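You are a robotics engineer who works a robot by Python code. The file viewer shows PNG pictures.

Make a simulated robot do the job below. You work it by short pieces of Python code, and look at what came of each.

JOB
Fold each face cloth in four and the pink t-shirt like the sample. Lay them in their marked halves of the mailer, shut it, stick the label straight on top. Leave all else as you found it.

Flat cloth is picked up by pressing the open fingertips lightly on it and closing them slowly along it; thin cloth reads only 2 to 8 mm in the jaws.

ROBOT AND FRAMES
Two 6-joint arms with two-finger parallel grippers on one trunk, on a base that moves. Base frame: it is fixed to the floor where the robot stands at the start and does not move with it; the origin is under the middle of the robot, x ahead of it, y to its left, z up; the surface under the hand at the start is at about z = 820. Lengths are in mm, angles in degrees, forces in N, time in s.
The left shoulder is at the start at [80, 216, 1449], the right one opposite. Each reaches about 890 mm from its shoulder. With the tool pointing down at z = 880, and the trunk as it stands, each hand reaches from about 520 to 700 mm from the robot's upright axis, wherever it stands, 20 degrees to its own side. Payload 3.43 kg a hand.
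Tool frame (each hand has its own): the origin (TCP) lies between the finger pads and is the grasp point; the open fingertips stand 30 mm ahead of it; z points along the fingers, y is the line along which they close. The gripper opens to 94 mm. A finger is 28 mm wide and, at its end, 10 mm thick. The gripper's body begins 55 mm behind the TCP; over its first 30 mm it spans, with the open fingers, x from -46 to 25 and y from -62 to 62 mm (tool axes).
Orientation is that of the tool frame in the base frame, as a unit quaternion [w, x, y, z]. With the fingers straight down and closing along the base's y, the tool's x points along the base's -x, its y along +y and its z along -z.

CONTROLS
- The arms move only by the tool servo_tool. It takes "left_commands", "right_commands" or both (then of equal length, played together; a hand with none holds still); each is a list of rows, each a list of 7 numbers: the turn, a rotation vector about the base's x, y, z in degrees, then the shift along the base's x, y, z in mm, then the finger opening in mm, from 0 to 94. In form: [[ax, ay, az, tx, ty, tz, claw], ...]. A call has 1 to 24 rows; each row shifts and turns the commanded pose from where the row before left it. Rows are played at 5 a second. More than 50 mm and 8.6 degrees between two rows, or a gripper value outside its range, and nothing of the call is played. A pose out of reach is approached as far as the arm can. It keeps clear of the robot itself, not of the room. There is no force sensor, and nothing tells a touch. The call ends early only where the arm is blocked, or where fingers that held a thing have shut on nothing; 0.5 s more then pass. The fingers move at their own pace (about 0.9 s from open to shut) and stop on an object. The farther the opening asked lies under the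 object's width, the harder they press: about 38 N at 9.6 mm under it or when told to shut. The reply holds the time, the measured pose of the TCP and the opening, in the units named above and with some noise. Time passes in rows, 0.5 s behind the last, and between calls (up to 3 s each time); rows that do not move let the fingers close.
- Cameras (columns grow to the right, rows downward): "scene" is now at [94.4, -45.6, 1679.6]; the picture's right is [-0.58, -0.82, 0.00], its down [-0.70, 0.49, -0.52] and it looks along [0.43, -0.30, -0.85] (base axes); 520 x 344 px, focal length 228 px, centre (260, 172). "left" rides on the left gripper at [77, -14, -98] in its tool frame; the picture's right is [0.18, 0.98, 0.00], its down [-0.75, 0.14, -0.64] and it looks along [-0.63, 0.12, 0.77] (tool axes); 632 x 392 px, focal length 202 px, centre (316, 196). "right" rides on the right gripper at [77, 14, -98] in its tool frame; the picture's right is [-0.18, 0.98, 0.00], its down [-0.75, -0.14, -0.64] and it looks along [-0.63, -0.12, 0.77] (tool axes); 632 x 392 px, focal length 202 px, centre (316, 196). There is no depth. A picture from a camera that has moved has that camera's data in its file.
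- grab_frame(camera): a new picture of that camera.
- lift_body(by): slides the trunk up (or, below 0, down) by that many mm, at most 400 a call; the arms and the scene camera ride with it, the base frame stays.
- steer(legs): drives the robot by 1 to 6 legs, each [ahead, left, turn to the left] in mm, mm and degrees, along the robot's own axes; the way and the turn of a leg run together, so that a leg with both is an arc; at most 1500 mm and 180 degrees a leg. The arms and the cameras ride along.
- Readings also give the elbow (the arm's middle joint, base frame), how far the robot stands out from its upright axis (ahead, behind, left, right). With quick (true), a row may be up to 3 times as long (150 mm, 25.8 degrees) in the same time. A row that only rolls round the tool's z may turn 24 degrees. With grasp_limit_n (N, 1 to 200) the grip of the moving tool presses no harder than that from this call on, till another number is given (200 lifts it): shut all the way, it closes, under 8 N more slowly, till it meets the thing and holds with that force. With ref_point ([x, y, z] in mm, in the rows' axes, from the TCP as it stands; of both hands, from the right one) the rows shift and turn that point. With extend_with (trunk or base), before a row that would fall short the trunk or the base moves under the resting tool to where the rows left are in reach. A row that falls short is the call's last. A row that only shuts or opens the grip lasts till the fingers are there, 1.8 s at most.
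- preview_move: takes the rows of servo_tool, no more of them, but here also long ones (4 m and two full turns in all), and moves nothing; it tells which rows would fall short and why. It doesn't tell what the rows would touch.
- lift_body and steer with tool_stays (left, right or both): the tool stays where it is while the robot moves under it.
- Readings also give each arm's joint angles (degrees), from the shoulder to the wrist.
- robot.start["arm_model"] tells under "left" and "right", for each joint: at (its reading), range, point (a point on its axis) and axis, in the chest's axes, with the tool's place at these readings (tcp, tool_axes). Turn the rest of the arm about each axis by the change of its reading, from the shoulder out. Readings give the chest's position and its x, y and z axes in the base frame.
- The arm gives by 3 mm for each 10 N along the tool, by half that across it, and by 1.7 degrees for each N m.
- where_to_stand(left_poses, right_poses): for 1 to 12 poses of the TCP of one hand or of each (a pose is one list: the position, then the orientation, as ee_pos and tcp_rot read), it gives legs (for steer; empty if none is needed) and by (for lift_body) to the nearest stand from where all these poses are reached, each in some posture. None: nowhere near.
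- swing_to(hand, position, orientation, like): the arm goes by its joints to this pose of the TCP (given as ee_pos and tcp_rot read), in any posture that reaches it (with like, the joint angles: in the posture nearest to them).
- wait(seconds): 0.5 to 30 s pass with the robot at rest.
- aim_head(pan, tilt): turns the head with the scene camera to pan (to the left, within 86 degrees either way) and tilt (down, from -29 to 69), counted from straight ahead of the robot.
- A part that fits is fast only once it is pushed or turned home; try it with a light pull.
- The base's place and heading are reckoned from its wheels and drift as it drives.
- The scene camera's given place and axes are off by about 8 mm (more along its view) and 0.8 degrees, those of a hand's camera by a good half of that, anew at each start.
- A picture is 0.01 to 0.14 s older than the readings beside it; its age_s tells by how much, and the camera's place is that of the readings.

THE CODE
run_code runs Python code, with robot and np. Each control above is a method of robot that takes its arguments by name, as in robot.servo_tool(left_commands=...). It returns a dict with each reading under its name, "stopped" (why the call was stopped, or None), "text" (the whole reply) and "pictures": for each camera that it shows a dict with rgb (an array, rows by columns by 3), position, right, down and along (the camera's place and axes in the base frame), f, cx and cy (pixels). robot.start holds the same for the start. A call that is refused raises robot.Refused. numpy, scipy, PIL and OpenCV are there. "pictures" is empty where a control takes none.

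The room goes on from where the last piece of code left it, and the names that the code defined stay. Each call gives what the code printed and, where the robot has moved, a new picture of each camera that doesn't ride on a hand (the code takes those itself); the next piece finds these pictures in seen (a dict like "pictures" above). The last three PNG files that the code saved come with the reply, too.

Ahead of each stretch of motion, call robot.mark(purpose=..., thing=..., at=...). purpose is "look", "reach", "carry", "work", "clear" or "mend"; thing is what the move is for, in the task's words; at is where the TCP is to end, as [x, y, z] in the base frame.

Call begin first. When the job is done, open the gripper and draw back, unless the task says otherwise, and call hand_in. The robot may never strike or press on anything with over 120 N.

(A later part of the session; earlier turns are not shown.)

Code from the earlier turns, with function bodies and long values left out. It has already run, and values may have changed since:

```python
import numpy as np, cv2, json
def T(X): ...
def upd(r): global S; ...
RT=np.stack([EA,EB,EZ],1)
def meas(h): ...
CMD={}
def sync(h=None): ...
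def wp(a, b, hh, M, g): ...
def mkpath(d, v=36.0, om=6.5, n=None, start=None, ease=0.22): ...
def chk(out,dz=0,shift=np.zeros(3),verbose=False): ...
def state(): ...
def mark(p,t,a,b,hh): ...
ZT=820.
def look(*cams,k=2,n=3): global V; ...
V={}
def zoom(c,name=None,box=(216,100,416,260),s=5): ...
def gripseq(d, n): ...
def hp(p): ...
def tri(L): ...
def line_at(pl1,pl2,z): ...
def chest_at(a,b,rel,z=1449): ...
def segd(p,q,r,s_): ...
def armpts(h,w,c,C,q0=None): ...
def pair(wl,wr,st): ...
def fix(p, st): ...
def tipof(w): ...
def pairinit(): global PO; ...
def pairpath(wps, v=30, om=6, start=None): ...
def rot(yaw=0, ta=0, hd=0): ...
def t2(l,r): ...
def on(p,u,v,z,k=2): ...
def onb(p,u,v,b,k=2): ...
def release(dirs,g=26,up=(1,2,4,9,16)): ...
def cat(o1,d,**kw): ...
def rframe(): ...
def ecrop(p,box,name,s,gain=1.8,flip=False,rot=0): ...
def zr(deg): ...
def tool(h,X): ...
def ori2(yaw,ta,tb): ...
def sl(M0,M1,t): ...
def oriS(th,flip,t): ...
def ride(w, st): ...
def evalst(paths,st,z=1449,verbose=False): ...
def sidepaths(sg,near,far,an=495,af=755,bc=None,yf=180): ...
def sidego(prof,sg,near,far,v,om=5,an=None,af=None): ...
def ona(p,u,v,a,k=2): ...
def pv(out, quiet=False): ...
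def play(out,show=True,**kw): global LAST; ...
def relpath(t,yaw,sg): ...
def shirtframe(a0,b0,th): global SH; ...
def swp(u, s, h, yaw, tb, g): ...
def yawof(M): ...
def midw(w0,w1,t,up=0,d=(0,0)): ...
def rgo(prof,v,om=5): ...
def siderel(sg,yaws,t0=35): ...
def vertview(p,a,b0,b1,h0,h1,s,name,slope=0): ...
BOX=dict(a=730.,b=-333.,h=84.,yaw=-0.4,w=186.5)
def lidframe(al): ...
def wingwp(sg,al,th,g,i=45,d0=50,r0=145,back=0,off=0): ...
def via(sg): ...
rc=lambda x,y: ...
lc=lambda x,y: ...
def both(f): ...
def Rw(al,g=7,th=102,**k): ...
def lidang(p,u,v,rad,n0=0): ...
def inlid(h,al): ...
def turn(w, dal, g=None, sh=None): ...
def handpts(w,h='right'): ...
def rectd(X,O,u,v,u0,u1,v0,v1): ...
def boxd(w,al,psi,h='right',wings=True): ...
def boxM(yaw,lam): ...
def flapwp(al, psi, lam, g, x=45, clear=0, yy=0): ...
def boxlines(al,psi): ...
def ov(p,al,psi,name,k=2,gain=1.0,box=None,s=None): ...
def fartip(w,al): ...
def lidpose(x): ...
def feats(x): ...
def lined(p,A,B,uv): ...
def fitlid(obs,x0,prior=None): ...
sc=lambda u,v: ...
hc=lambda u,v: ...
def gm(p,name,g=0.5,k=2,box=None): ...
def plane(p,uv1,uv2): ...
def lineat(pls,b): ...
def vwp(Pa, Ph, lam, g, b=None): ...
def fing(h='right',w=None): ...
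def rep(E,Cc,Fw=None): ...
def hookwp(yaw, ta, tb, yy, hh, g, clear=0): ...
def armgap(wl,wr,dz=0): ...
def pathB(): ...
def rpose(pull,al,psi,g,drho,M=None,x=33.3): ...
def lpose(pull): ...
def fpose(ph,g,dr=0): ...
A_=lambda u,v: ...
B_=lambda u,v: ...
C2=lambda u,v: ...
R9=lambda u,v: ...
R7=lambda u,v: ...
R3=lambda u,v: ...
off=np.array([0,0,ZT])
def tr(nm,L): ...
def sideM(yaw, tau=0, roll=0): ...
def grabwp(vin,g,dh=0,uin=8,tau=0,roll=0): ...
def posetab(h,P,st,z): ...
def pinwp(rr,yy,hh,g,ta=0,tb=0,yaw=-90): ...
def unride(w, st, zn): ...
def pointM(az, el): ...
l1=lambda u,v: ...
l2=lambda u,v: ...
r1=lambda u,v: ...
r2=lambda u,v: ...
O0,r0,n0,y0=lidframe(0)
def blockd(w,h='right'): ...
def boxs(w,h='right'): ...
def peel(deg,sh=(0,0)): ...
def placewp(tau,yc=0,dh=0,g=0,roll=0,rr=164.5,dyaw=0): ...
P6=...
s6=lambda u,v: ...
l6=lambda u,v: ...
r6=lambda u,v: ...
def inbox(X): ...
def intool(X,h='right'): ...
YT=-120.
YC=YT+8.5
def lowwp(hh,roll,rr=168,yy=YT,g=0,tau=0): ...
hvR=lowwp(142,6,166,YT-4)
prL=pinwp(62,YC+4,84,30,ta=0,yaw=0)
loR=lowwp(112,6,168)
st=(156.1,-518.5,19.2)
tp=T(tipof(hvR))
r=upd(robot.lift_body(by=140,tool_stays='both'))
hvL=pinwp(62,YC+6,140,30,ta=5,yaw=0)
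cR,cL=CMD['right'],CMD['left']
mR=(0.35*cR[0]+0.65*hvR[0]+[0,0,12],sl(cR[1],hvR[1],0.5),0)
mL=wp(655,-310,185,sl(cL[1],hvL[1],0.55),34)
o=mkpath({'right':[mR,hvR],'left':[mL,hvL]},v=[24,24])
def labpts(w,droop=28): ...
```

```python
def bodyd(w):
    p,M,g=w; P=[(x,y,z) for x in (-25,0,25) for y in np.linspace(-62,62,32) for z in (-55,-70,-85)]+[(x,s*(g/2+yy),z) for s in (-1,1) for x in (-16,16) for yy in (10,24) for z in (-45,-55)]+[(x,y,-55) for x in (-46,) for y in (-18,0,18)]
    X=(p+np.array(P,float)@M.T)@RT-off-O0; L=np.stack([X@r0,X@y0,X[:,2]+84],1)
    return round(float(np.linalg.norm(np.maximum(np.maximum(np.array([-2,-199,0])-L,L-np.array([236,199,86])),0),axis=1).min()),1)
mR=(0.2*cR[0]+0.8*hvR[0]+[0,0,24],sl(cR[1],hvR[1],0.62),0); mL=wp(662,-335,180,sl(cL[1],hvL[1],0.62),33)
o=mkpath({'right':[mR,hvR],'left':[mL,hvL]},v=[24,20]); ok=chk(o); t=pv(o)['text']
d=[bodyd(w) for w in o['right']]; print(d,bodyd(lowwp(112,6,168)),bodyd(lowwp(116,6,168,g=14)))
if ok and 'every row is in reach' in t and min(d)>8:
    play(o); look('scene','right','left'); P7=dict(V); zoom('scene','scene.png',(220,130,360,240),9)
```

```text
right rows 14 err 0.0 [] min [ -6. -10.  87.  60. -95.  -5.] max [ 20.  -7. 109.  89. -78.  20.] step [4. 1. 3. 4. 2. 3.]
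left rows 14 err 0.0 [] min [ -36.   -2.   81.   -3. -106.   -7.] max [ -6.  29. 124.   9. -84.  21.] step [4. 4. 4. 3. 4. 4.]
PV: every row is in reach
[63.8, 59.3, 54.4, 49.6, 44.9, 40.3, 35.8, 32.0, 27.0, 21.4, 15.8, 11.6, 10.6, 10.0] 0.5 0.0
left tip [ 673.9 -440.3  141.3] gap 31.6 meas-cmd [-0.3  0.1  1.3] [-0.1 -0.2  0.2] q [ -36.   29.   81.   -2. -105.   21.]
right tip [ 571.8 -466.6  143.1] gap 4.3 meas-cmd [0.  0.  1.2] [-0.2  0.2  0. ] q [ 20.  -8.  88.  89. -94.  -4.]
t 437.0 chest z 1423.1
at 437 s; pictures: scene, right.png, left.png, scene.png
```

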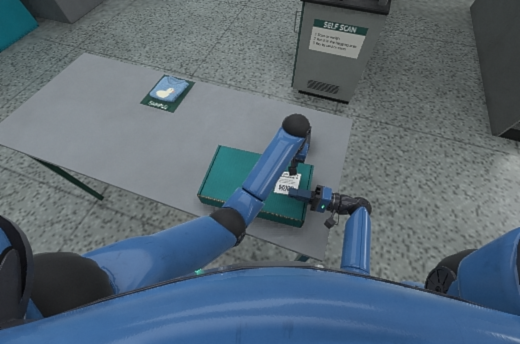

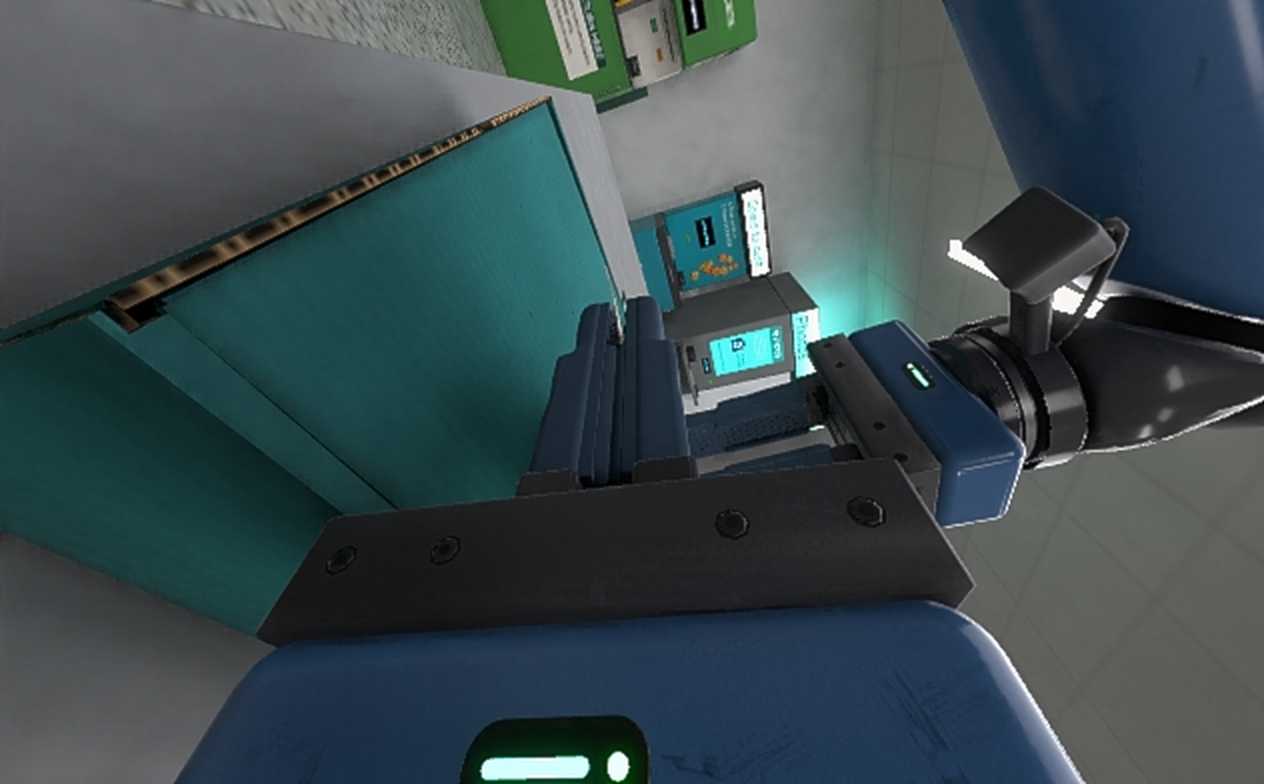

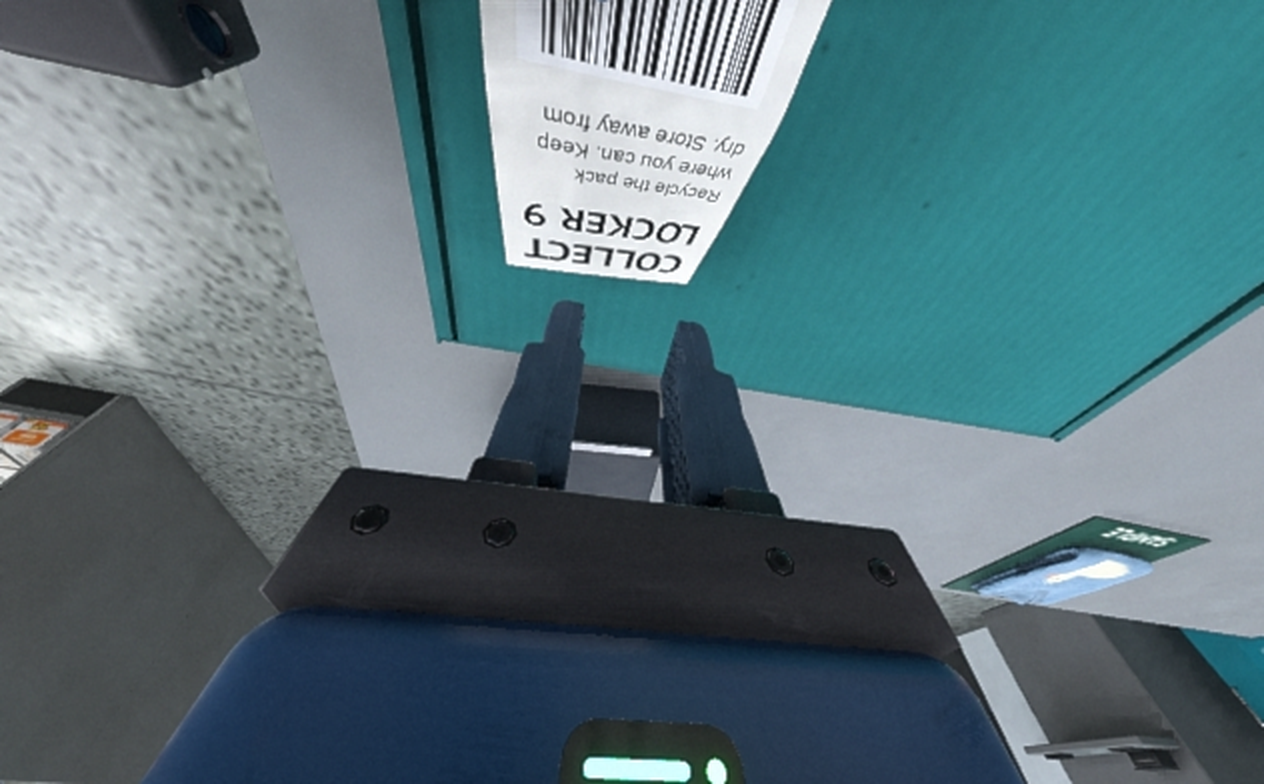

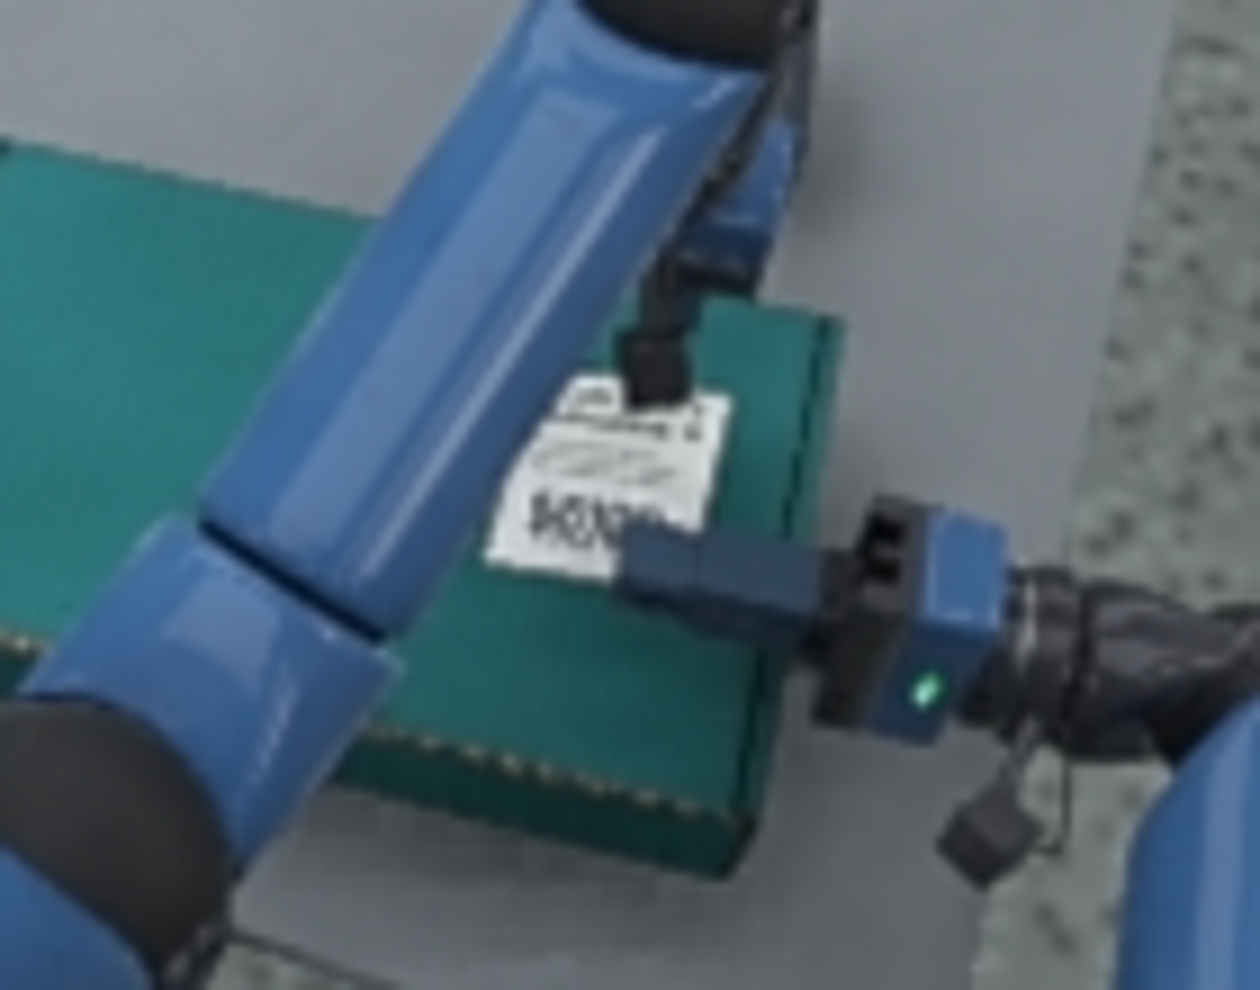

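```python
l7=lambda u,v:(P7['left'],u/2,v/2); s7=lambda u,v:(V['scene'],220+u/9,130+v/9)
X=tr('FR',[l7(507,264),s7(731,396)]); print(inbox(X),intool(X))
ol=lambda u,v,h:inbox(on(P7['left'],u,v,ZT+h)-off)
print('hinge',ol(438,342,85),ol(800,400,85),ol(1057,440,85)); print('right wall',ol(378,0,85),ol(408,170,85),ol(438,342,85)); print('lid edge',ol(421,0,84),ol(457,338,84))
for hF in (100,104,108,112): print(hF,'FR',ol(507,264,hF),'FL',ol(688,284,hF-5.5),ol(688,284,hF))
print('front wall (right cam)',[inbox(on(P7['right'],u,v,ZT+85)-off) for u,v in [(105,300),(330,193),(548,97)]],'side',[inbox(on(P7['right'],u,v,ZT+85)-off) for u,v in [(88,318),(355,512)]])
gm(P7['left'],'a.png',1.2,6,(220,0,430,160))
```

```text
FR [ 675.3 -491.1  104.4] [[-0.1, 0.6], [-0.0, 0.1]]
[  64.6 -156.2  104.4] [-105.   -27.6   -2.2]
hinge [  -0.1 -199.2   85. ] [-0.3 13.6 85. ] [  0.4 196.3  85. ]
right wall [ 136.8 -199.    85. ] [  87.3 -199.    85. ] [  -0.1 -199.2   85. ]
lid edge [ 139.3 -186.    84. ] [   4.1 -188.9   84. ]
100 FR [  62.8 -157.1  100. ] FL [ 66.3 -77.8  94.5] [ 69.2 -79.1 100. ]
104 FR [  65.  -156.2  104. ] FL [ 68.4 -78.8  98.5] [ 71.3 -80.1 104. ]
108 FR [  67.2 -155.2  108. ] FL [ 70.5 -79.7 102.5] [ 73.4 -81.  108. ]
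112 FR [  69.5 -154.2  112. ] FL [ 72.6 -80.7 106.5] [ 75.5 -82.  112. ]
front wall (right cam) [array([ 235.1, -194.5,   85. ]), array([ 235.7, -136.5,   85. ]), array([233.9, 194.3,  85. ])] side [array([ 234.1, -198.1,   85. ]), array([ 181.2, -196.4,   85. ])]
at 437 s; pictures: a.png
```

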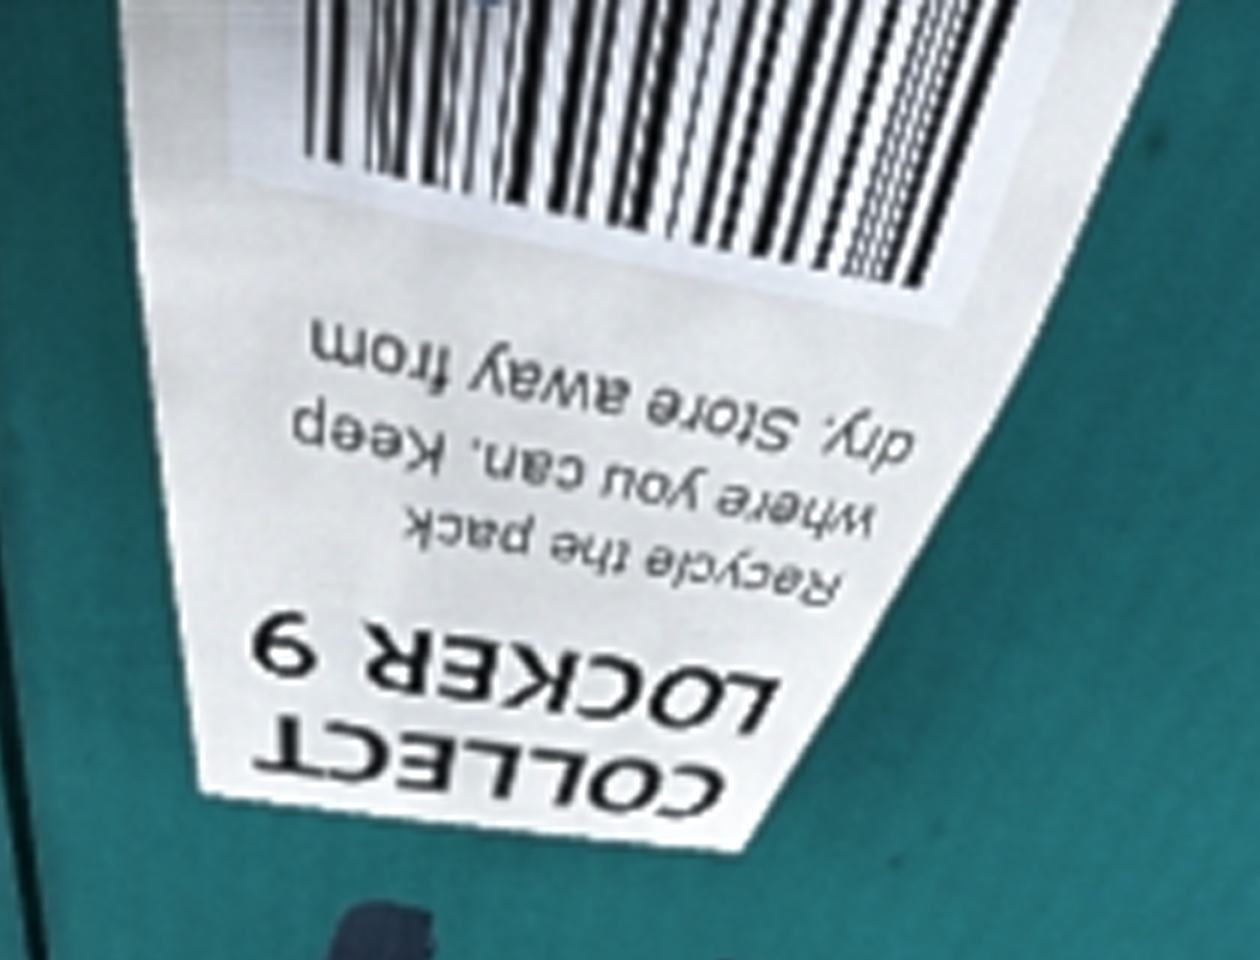

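```python
def lowwp(hh,roll,rr=168,yy=YT,g=0,tau=0,dyaw=-0.8):
    P=O0+rr*r0+yy*y0; return wp(P[0],P[1],hh,sideM(BOX['yaw']+dyaw,tau,roll),g)
o=mkpath({'right':[lowwp(128,6,166.3,-122),lowwp(111.5,6,170,-122)],'left':[pinwp(65,-110,126,30,ta=3,yaw=0),pinwp(68,-114,108,30,ta=0,yaw=0)]},v=[9,7])
ok=chk(o); t=pv(o)['text']; print([armgap(l,w) for l,w in zip(o['left'],o['right'])][-1])
if ok and 'every row is in reach' in t:
    tp=T(tipof(o['right'][-1])); mark('carry','label',tp[0],tp[1],tp[2]-ZT)
    play(o); look('scene','right','left'); P8=dict(V); zoom('scene','scene.png',(220,130,360,240),9)
```

```text
right rows 6 err 0.0 [] min [ 19.  -8.  81.  89. -94. -11.] max [ 19.  -7.  86.  89. -93.  -6.] step [0. 0. 1. 0. 1. 1.]
left rows 6 err 0.0 [] min [ -36.   29.   72.   -2. -104.   21.] max [ -36.   31.   80.    0. -102.   21.] step [0. 0. 2. 0. 1. 0.]
PV: every row is in reach
(167, 61)
left tip [ 669.4 -449.   108.9] gap 31.6 meas-cmd [0.6 0.3 0.9] [ 0.  -0.1  0.1] q [ -36.   31.   72.    0. -103.   22.]
right tip [ 567.7 -464.8  112.2] gap 4.3 meas-cmd [0.  0.1 0.8] [-0.3  0.2  0. ] q [ 19.  -8.  81.  89. -93. -10.]
t 438.6 chest z 1423.1
at 439 s; pictures: scene, right.png, left.png, scene.png
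```

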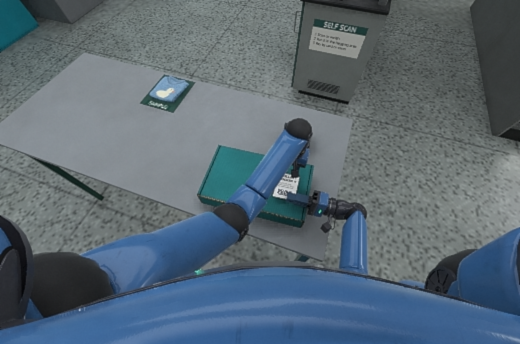

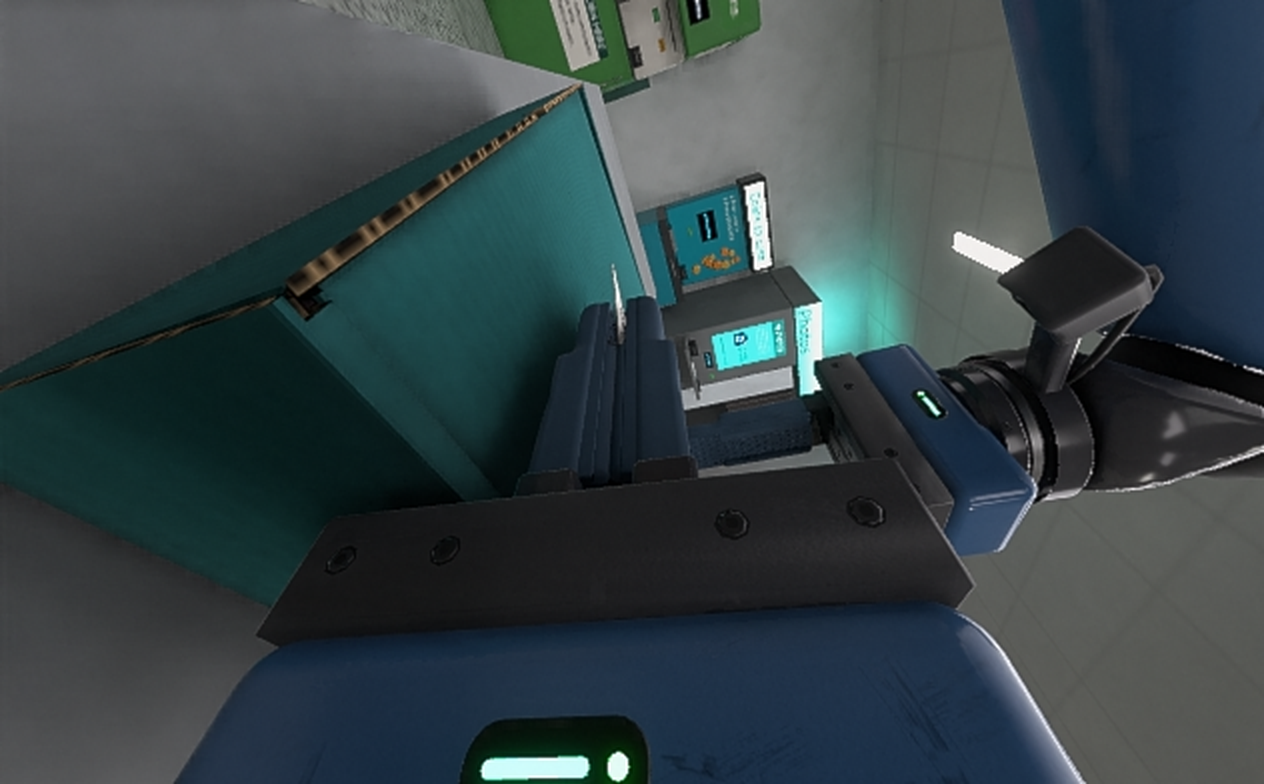

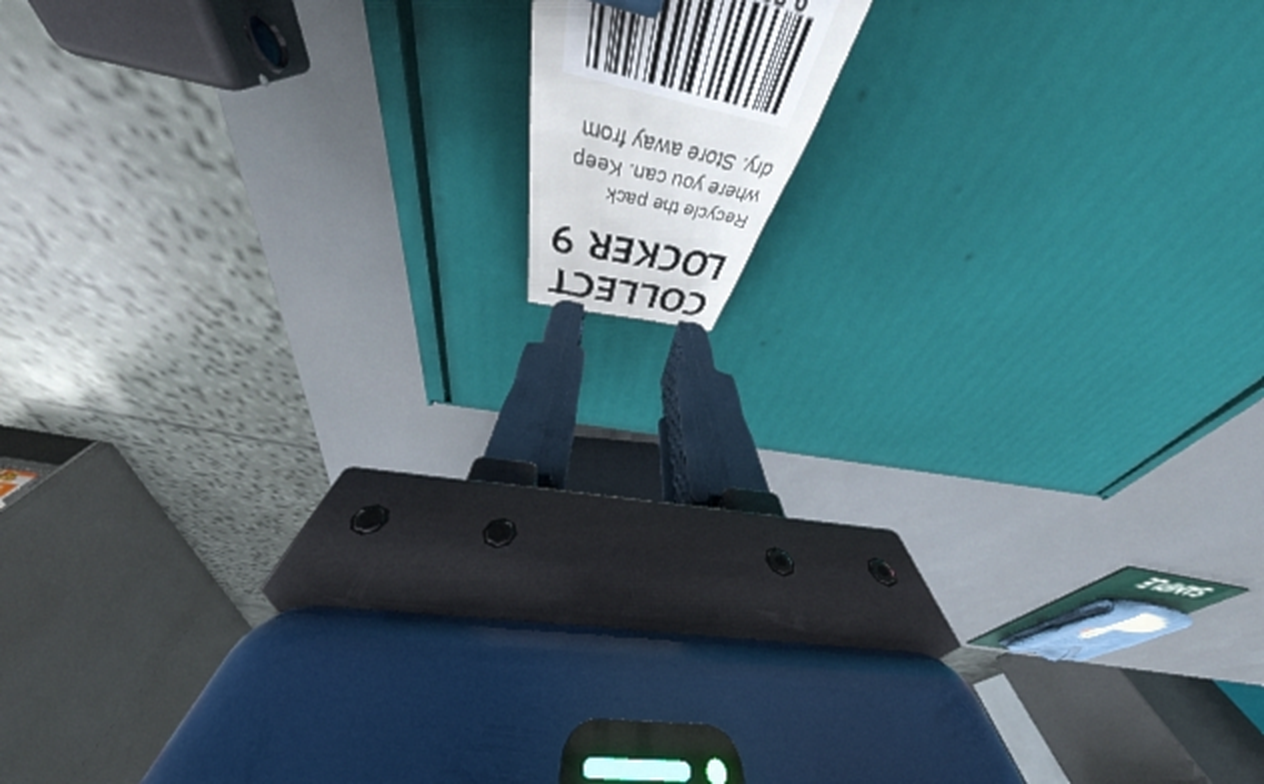

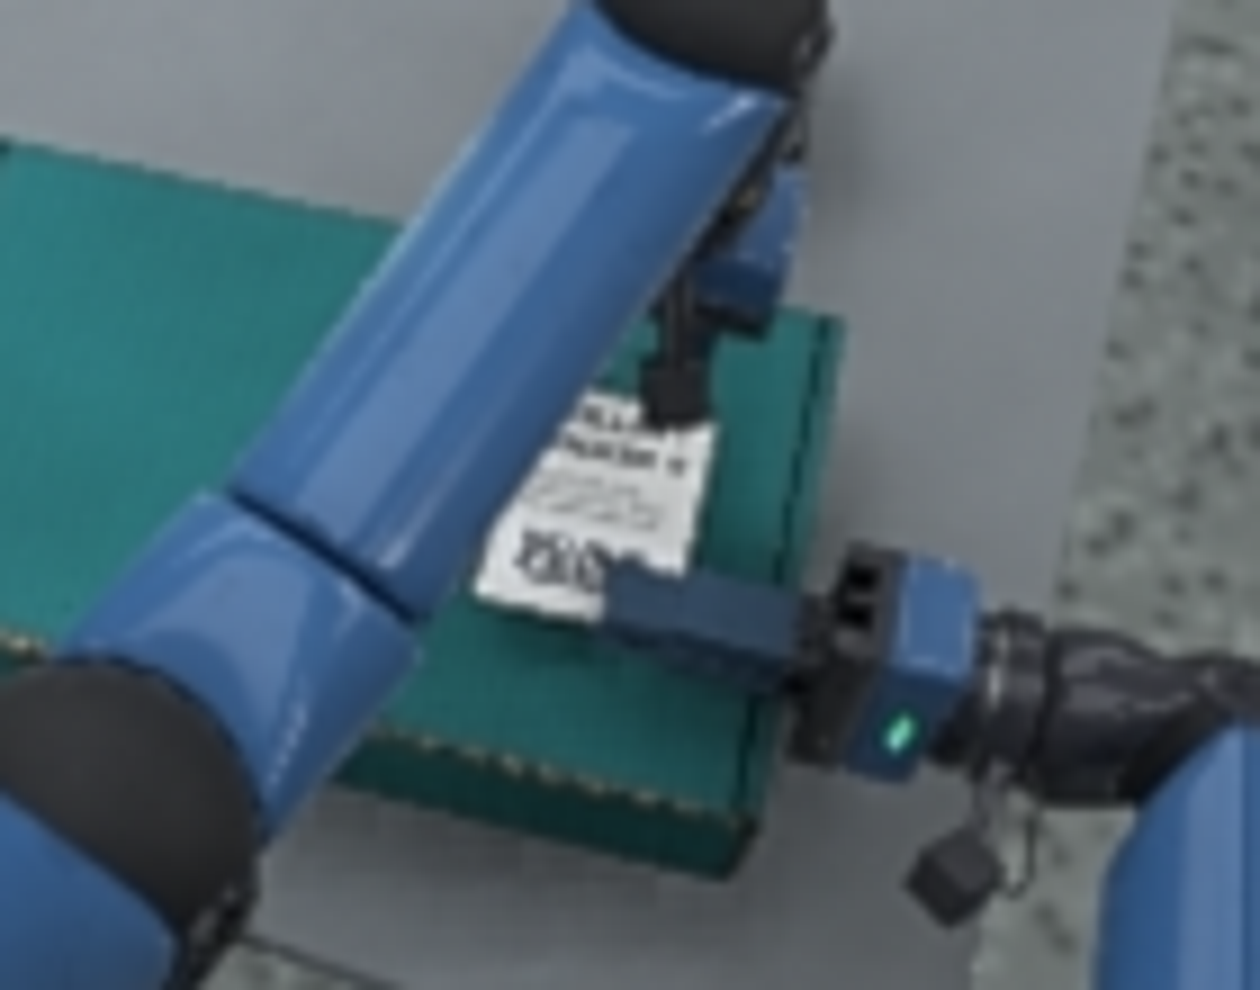

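```python
ol=lambda u,v,h:inbox(on(P8['left'],u,v,ZT+h)-off)
print('hinge',ol(429,404,85),ol(1103,498,85))
for hF in (85,87,89): print(hF,'FR',ol(528,301,hF),'FL',ol(711,331,hF))
for hF in (104,107,110): print(hF,'right edge top',ol(533,0,hF),'left edge top',ol(872,0,hF-4))
s8=lambda u,v:(V['scene'],220+u/9,130+v/9)
X=tr('NL',[(P8['right'],613/2,265/2),s8(473,597)]); print(inbox(X),intool(X))
```

```text
hinge [   0.  -199.2   85. ] [  0.2 195.5  85. ]
85 FR [  65.5 -153.    85. ] FL [ 66.4 -75.7  85. ]
87 FR [  66.5 -152.6   87. ] FL [ 67.4 -76.4  87. ]
89 FR [  67.6 -152.3   89. ] FL [ 68.5 -77.1  89. ]
104 right edge top [ 153.9 -150.9  104. ] left edge top [169.8 -71.4 100. ]
107 right edge top [ 153.8 -150.3  107. ] left edge top [169.3 -72.5 103. ]
110 right edge top [ 153.7 -149.7  110. ] left edge top [168.8 -73.8 106. ]
NL [ 555.3 -417.2  107.2] [[-1.0, -1.4], [0.2, -0.4]]
[178.7 -73.5 107.2] [ 8.8 -5.8 78.3]
at 439 s; pictures: none, as the robot has not moved
```

```python
state()
o=mkpath({'left':[pinwp(72,-114,92,30,yaw=0),pinwp(72,-114,82,30,yaw=0)],'right':[lowwp(111.5,6,169.5,-122),lowwp(111,8,167.5,-122)]},v=[9,4])
ok=chk(o); t=pv(o)['text']
if ok and 'every row is in reach' in t:
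    tp=T(tipof(o['left'][-1])); mark('work','label',tp[0],tp[1],tp[2]-ZT)
    play(o); look('right','left'); P9=dict(V); zoom('scene','scene.png',(220,130,360,240),9)
```

```text
left tip [ 669.4 -449.   108.9] gap 31.6 meas-cmd [0.6 0.3 0.9] [ 0.  -0.1  0.1] q [ -36.   31.   72.    0. -103.   22.]
right tip [ 567.7 -464.8  112.2] gap 4.3 meas-cmd [0.  0.1 0.8] [-0.3  0.2  0. ] q [ 19.  -8.  81.  89. -93. -10.]
t 438.6 chest z 1423.1
left rows 6 err 0.0 [] min [ -37.   30.   69.   -0. -102.   21.] max [-36.  30.  71.  -0. -98.  22.] step [0. 0. 1. 0. 1. 0.]
right rows 6 err 0.0 [] min [ 19.  -8.  80.  89. -93. -11.] max [ 19.  -7.  81.  89. -93.  -9.] step [0. 0. 1. 0. 0. 1.]
PV: every row is in reach
left tip [ 664.8 -449.7   85.3] gap 31.6 meas-cmd [-0.  -0.2  3.3] [ 0.  -0.1  0.1] q [-36.  30.  69.   0. -99.  22.]
right tip [ 570.1 -465.3  112.1] gap 4.3 meas-cmd [ 0.  -0.6  1.3] [-0.4  0.2  0. ] q [ 19.  -7.  81.  89. -93.  -8.]
t 440.0 chest z 1423.2
at 440 s; pictures: scene, right.png, left.png, scene.png
```

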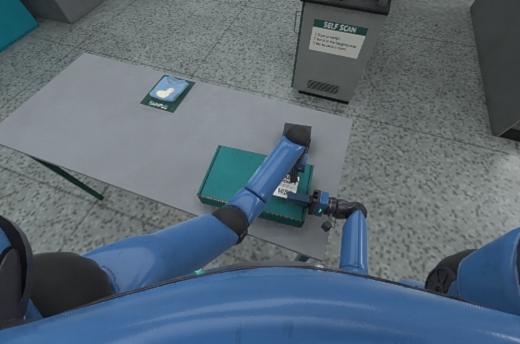

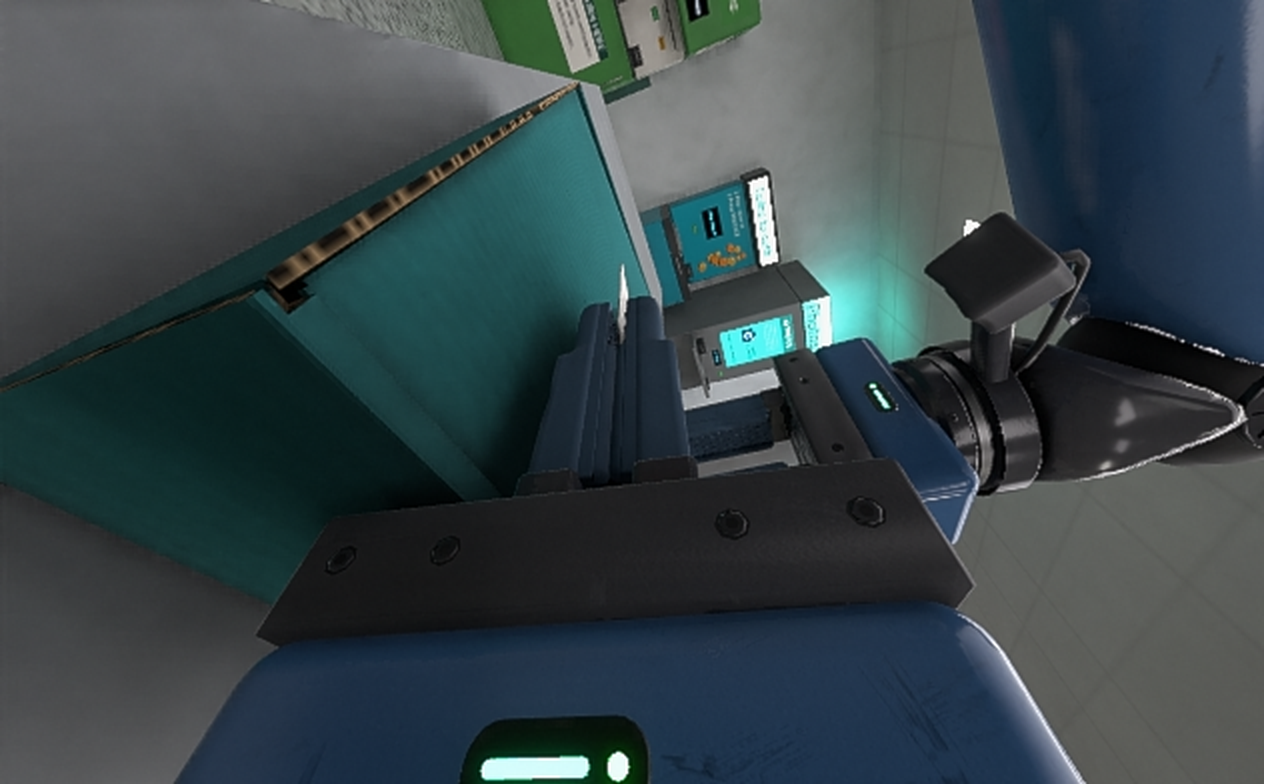

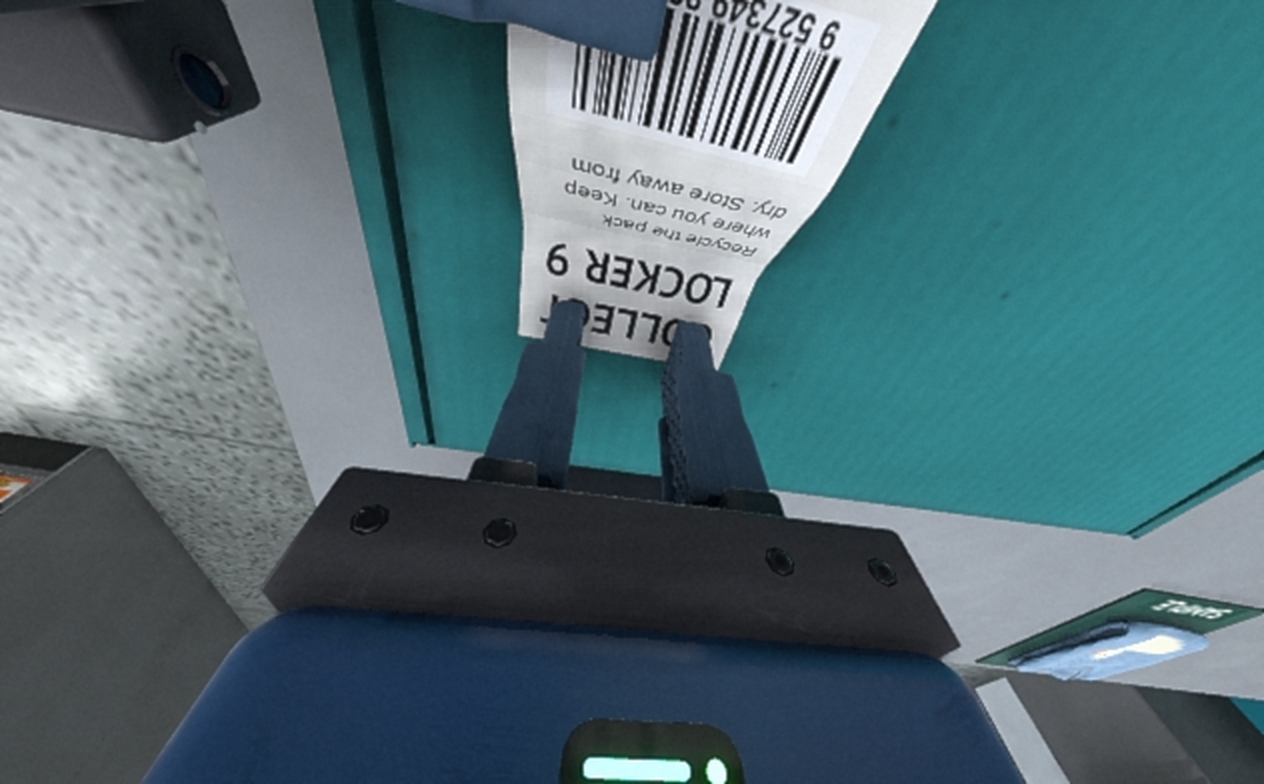

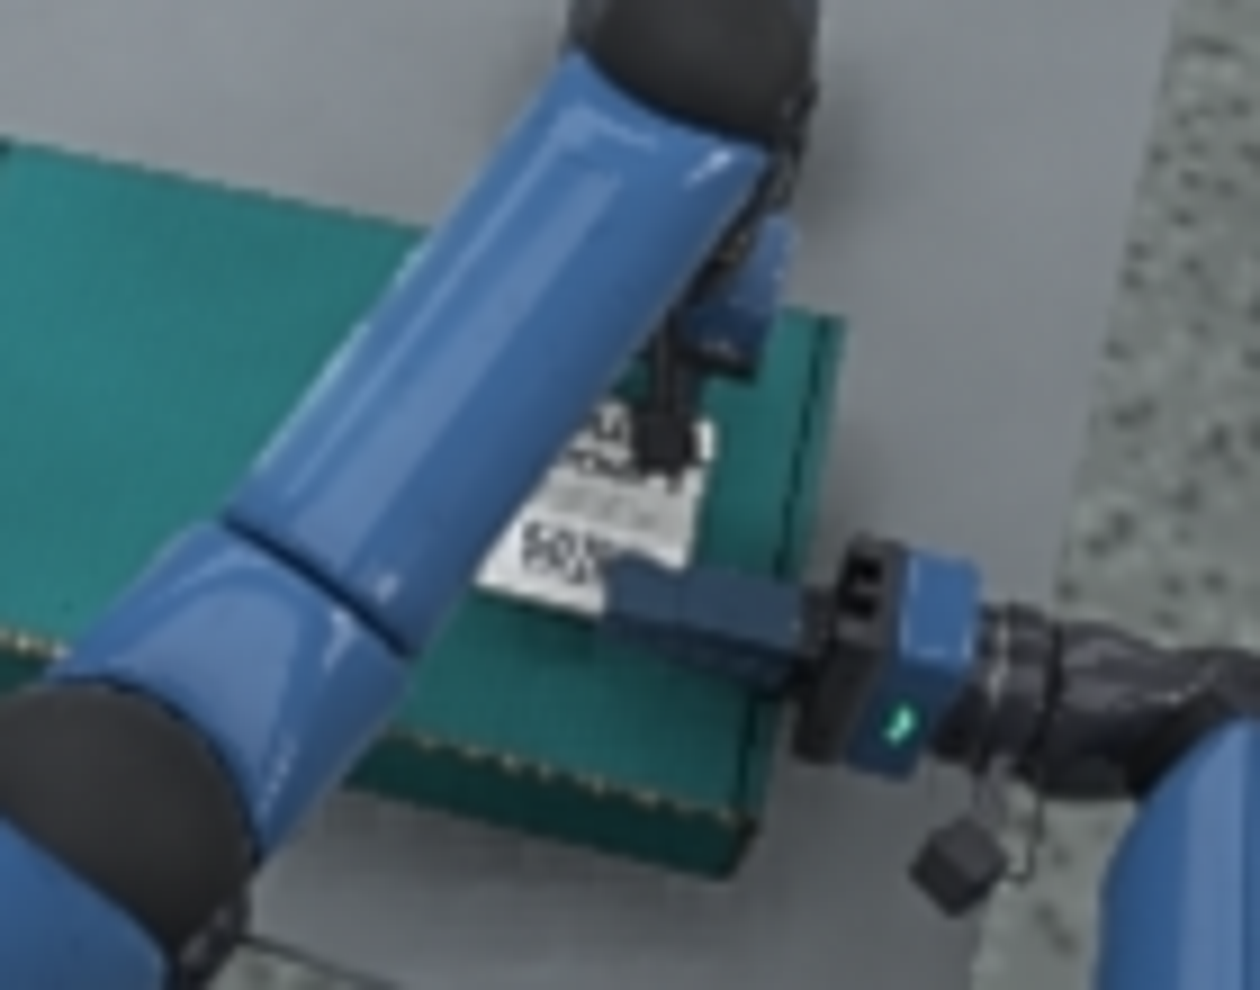

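```python
a1=lowwp(113,8,167.5,-122,g=13); a2=lowwp(114,7,168,-124,g=13)
rest=mkpath({'right':[lowwp(114.5,4,170,-150,g=13),lowwp(116,2,172,-180,g=13),lowwp(165,0,185,-250,g=13,tau=14,dyaw=-10)]},start={'right':a2},v=[13,20,30])['right']
o={'right':[a1,a2,a2]+rest}; ok=chk(o); t=pv(o)['text']
if ok and 'every row is in reach' in t:
    tp=T(tipof(rest[-1])); mark('clear','label',tp[0],tp[1],tp[2]-ZT)
    play(o); look('right','left'); P10=dict(V); zoom('scene','scene.png',(220,130,360,240),9)
```

```text
right rows 11 err 0.0 [] min [  19.  -14.   80.   76. -111.  -14.] max [ 46.  -7. 107.  89. -93.  -2.] step [5. 3. 8. 3. 4. 4.]
PV: every row is in reach
left tip [ 664.7 -449.8   85.3] gap 31.6 meas-cmd [-0.1 -0.2  3.3] [ 0.  -0.1  0.1] q [-36.  30.  69.   0. -99.  22.]
right tip [ 562.7 -593.1  165.8] gap 13.2 meas-cmd [0.5 0.5 0.6] [ 0.4  0.3 -0.1] q [  46.  -14.  107.   76. -111.   -2.]
t 442.7 chest z 1423.1
at 443 s; pictures: scene, right.png, left.png, scene.png
```

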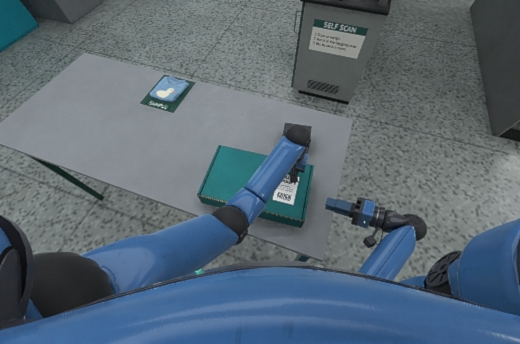

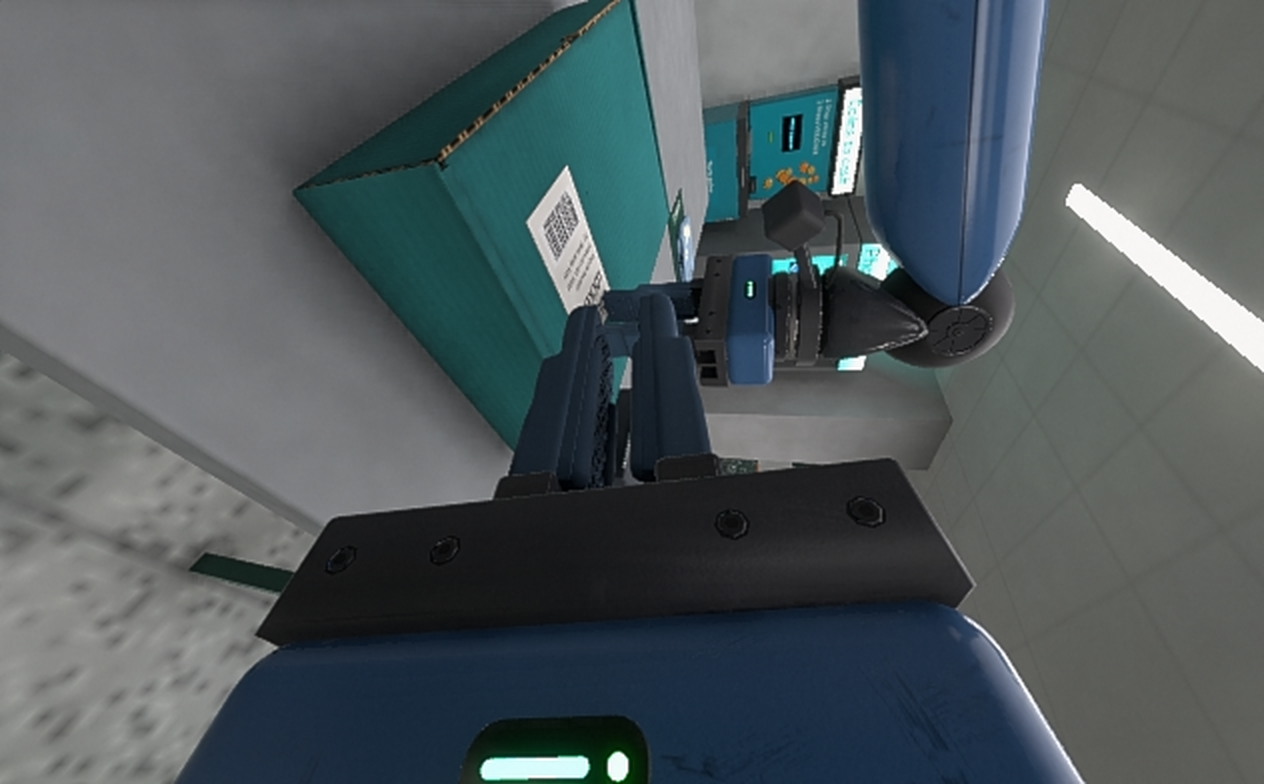

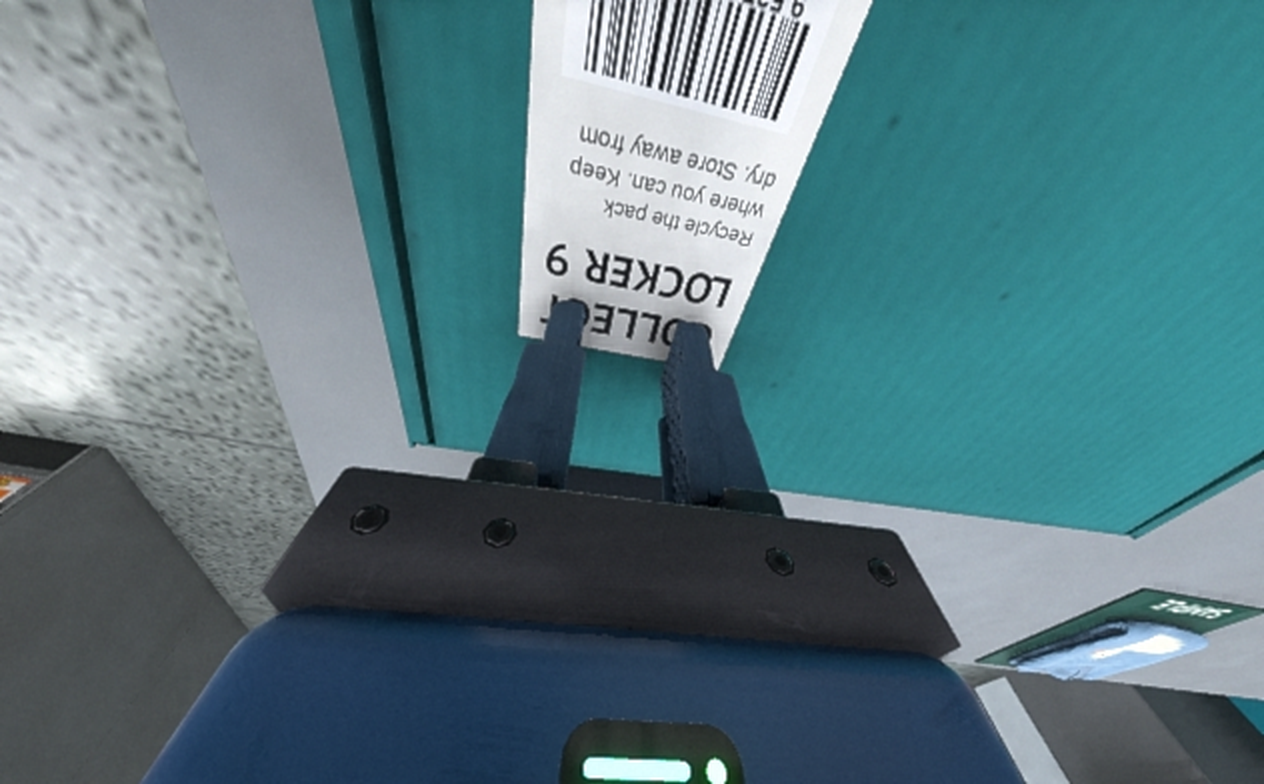

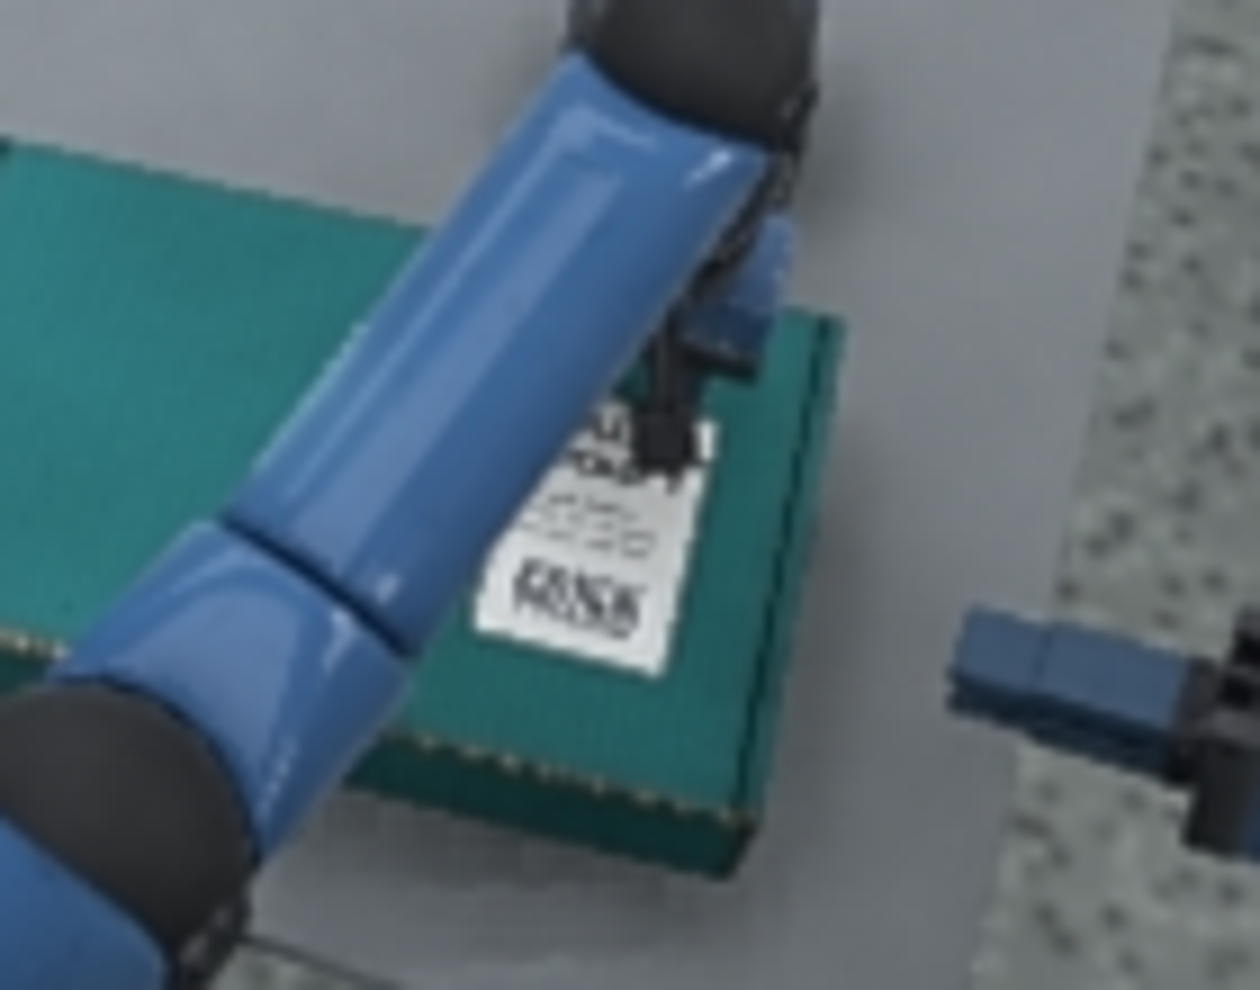

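```python
ol=lambda u,v,h=85:inbox(on(P10['left'],u,v,ZT+h)-off)
Rr_=[ol(518,335),ol(533,0)]; Ll_=[ol(722,368),ol(873,0)]; print('right edge',Rr_,'left edge',Ll_)
print('skew',[np.degrees(np.arctan2(e[1][1]-e[0][1],e[1][0]-e[0][0])).round(2) for e in (Rr_,Ll_)],'near corners',[inbox(on(P10['right'],u,v,ZT+84.5)-off) for u,v in [(526,221),(568,165)]])
rows=[]; prev=72
for rr,hh in [(107,80.5),(137,80),(167,79.5)]:
    rows+=[pinwp(prev,-114,89,34,yaw=0),pinwp(prev+0.3*(rr-prev),-114,95,38,yaw=0),pinwp(rr-2,-114,94,38,yaw=0),pinwp(rr,-114,88,38,yaw=0),pinwp(rr,-114,83,38,yaw=0),pinwp(rr,-114,hh,38,yaw=0),pinwp(rr,-114,hh,38,yaw=0),pinwp(rr,-114,hh,38,yaw=0)]; prev=rr
rows[0]=pinwp(72,-114,89,30,yaw=0)
for i in (8,16): rows[i]=(rows[i][0],rows[i][1],38)
o={'left':rows}; ok=chk(o); t=pv(o)['text']; print(armgap(rows[-1],CMD['right']))
if ok and 'every row is in reach' in t:
    tp=T(tipof(rows[-1])); mark('work','label',tp[0],tp[1],tp[2]-ZT)
    play(o); look('right','left'); zoom('scene','scene.png',(220,130,360,240),9)
```

```text
right edge [array([  68.5, -152.3,   85. ]), array([ 158.3, -150.4,   85. ])] left edge [array([ 68.7, -74.7,  85. ]), array([173., -75.,  85.])]
skew [np.float64(1.21), np.float64(-0.16)] near corners [array([ 183.8, -152.1,   84.5]), array([181.4, -74.4,  84.5])]
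left rows 24 err 0.0 [] min [ -41.   15.   70.    0. -108.   22.] max [ -36.   30.   93.    0. -100.   26.] step [1. 4. 6. 0. 2. 1.]
PV: every row is in reach
(224, 69)
left tip [ 570.3 -456.5   83.4] gap 37.5 meas-cmd [0.1 0.2 3.9] [ 0.1 -0.3  0.1] q [ -41.   15.   92.   -0. -106.   26.]
right tip [ 562.1 -593.2  165.7] gap 13.2 meas-cmd [-0.1  0.4  0.6] [ 0.   0.3 -0.1] q [  46.  -14.  107.   76. -111.   -2.]
t 447.7 chest z 1423.2
at 448 s; pictures: scene, right.png, left.png, scene.png
```

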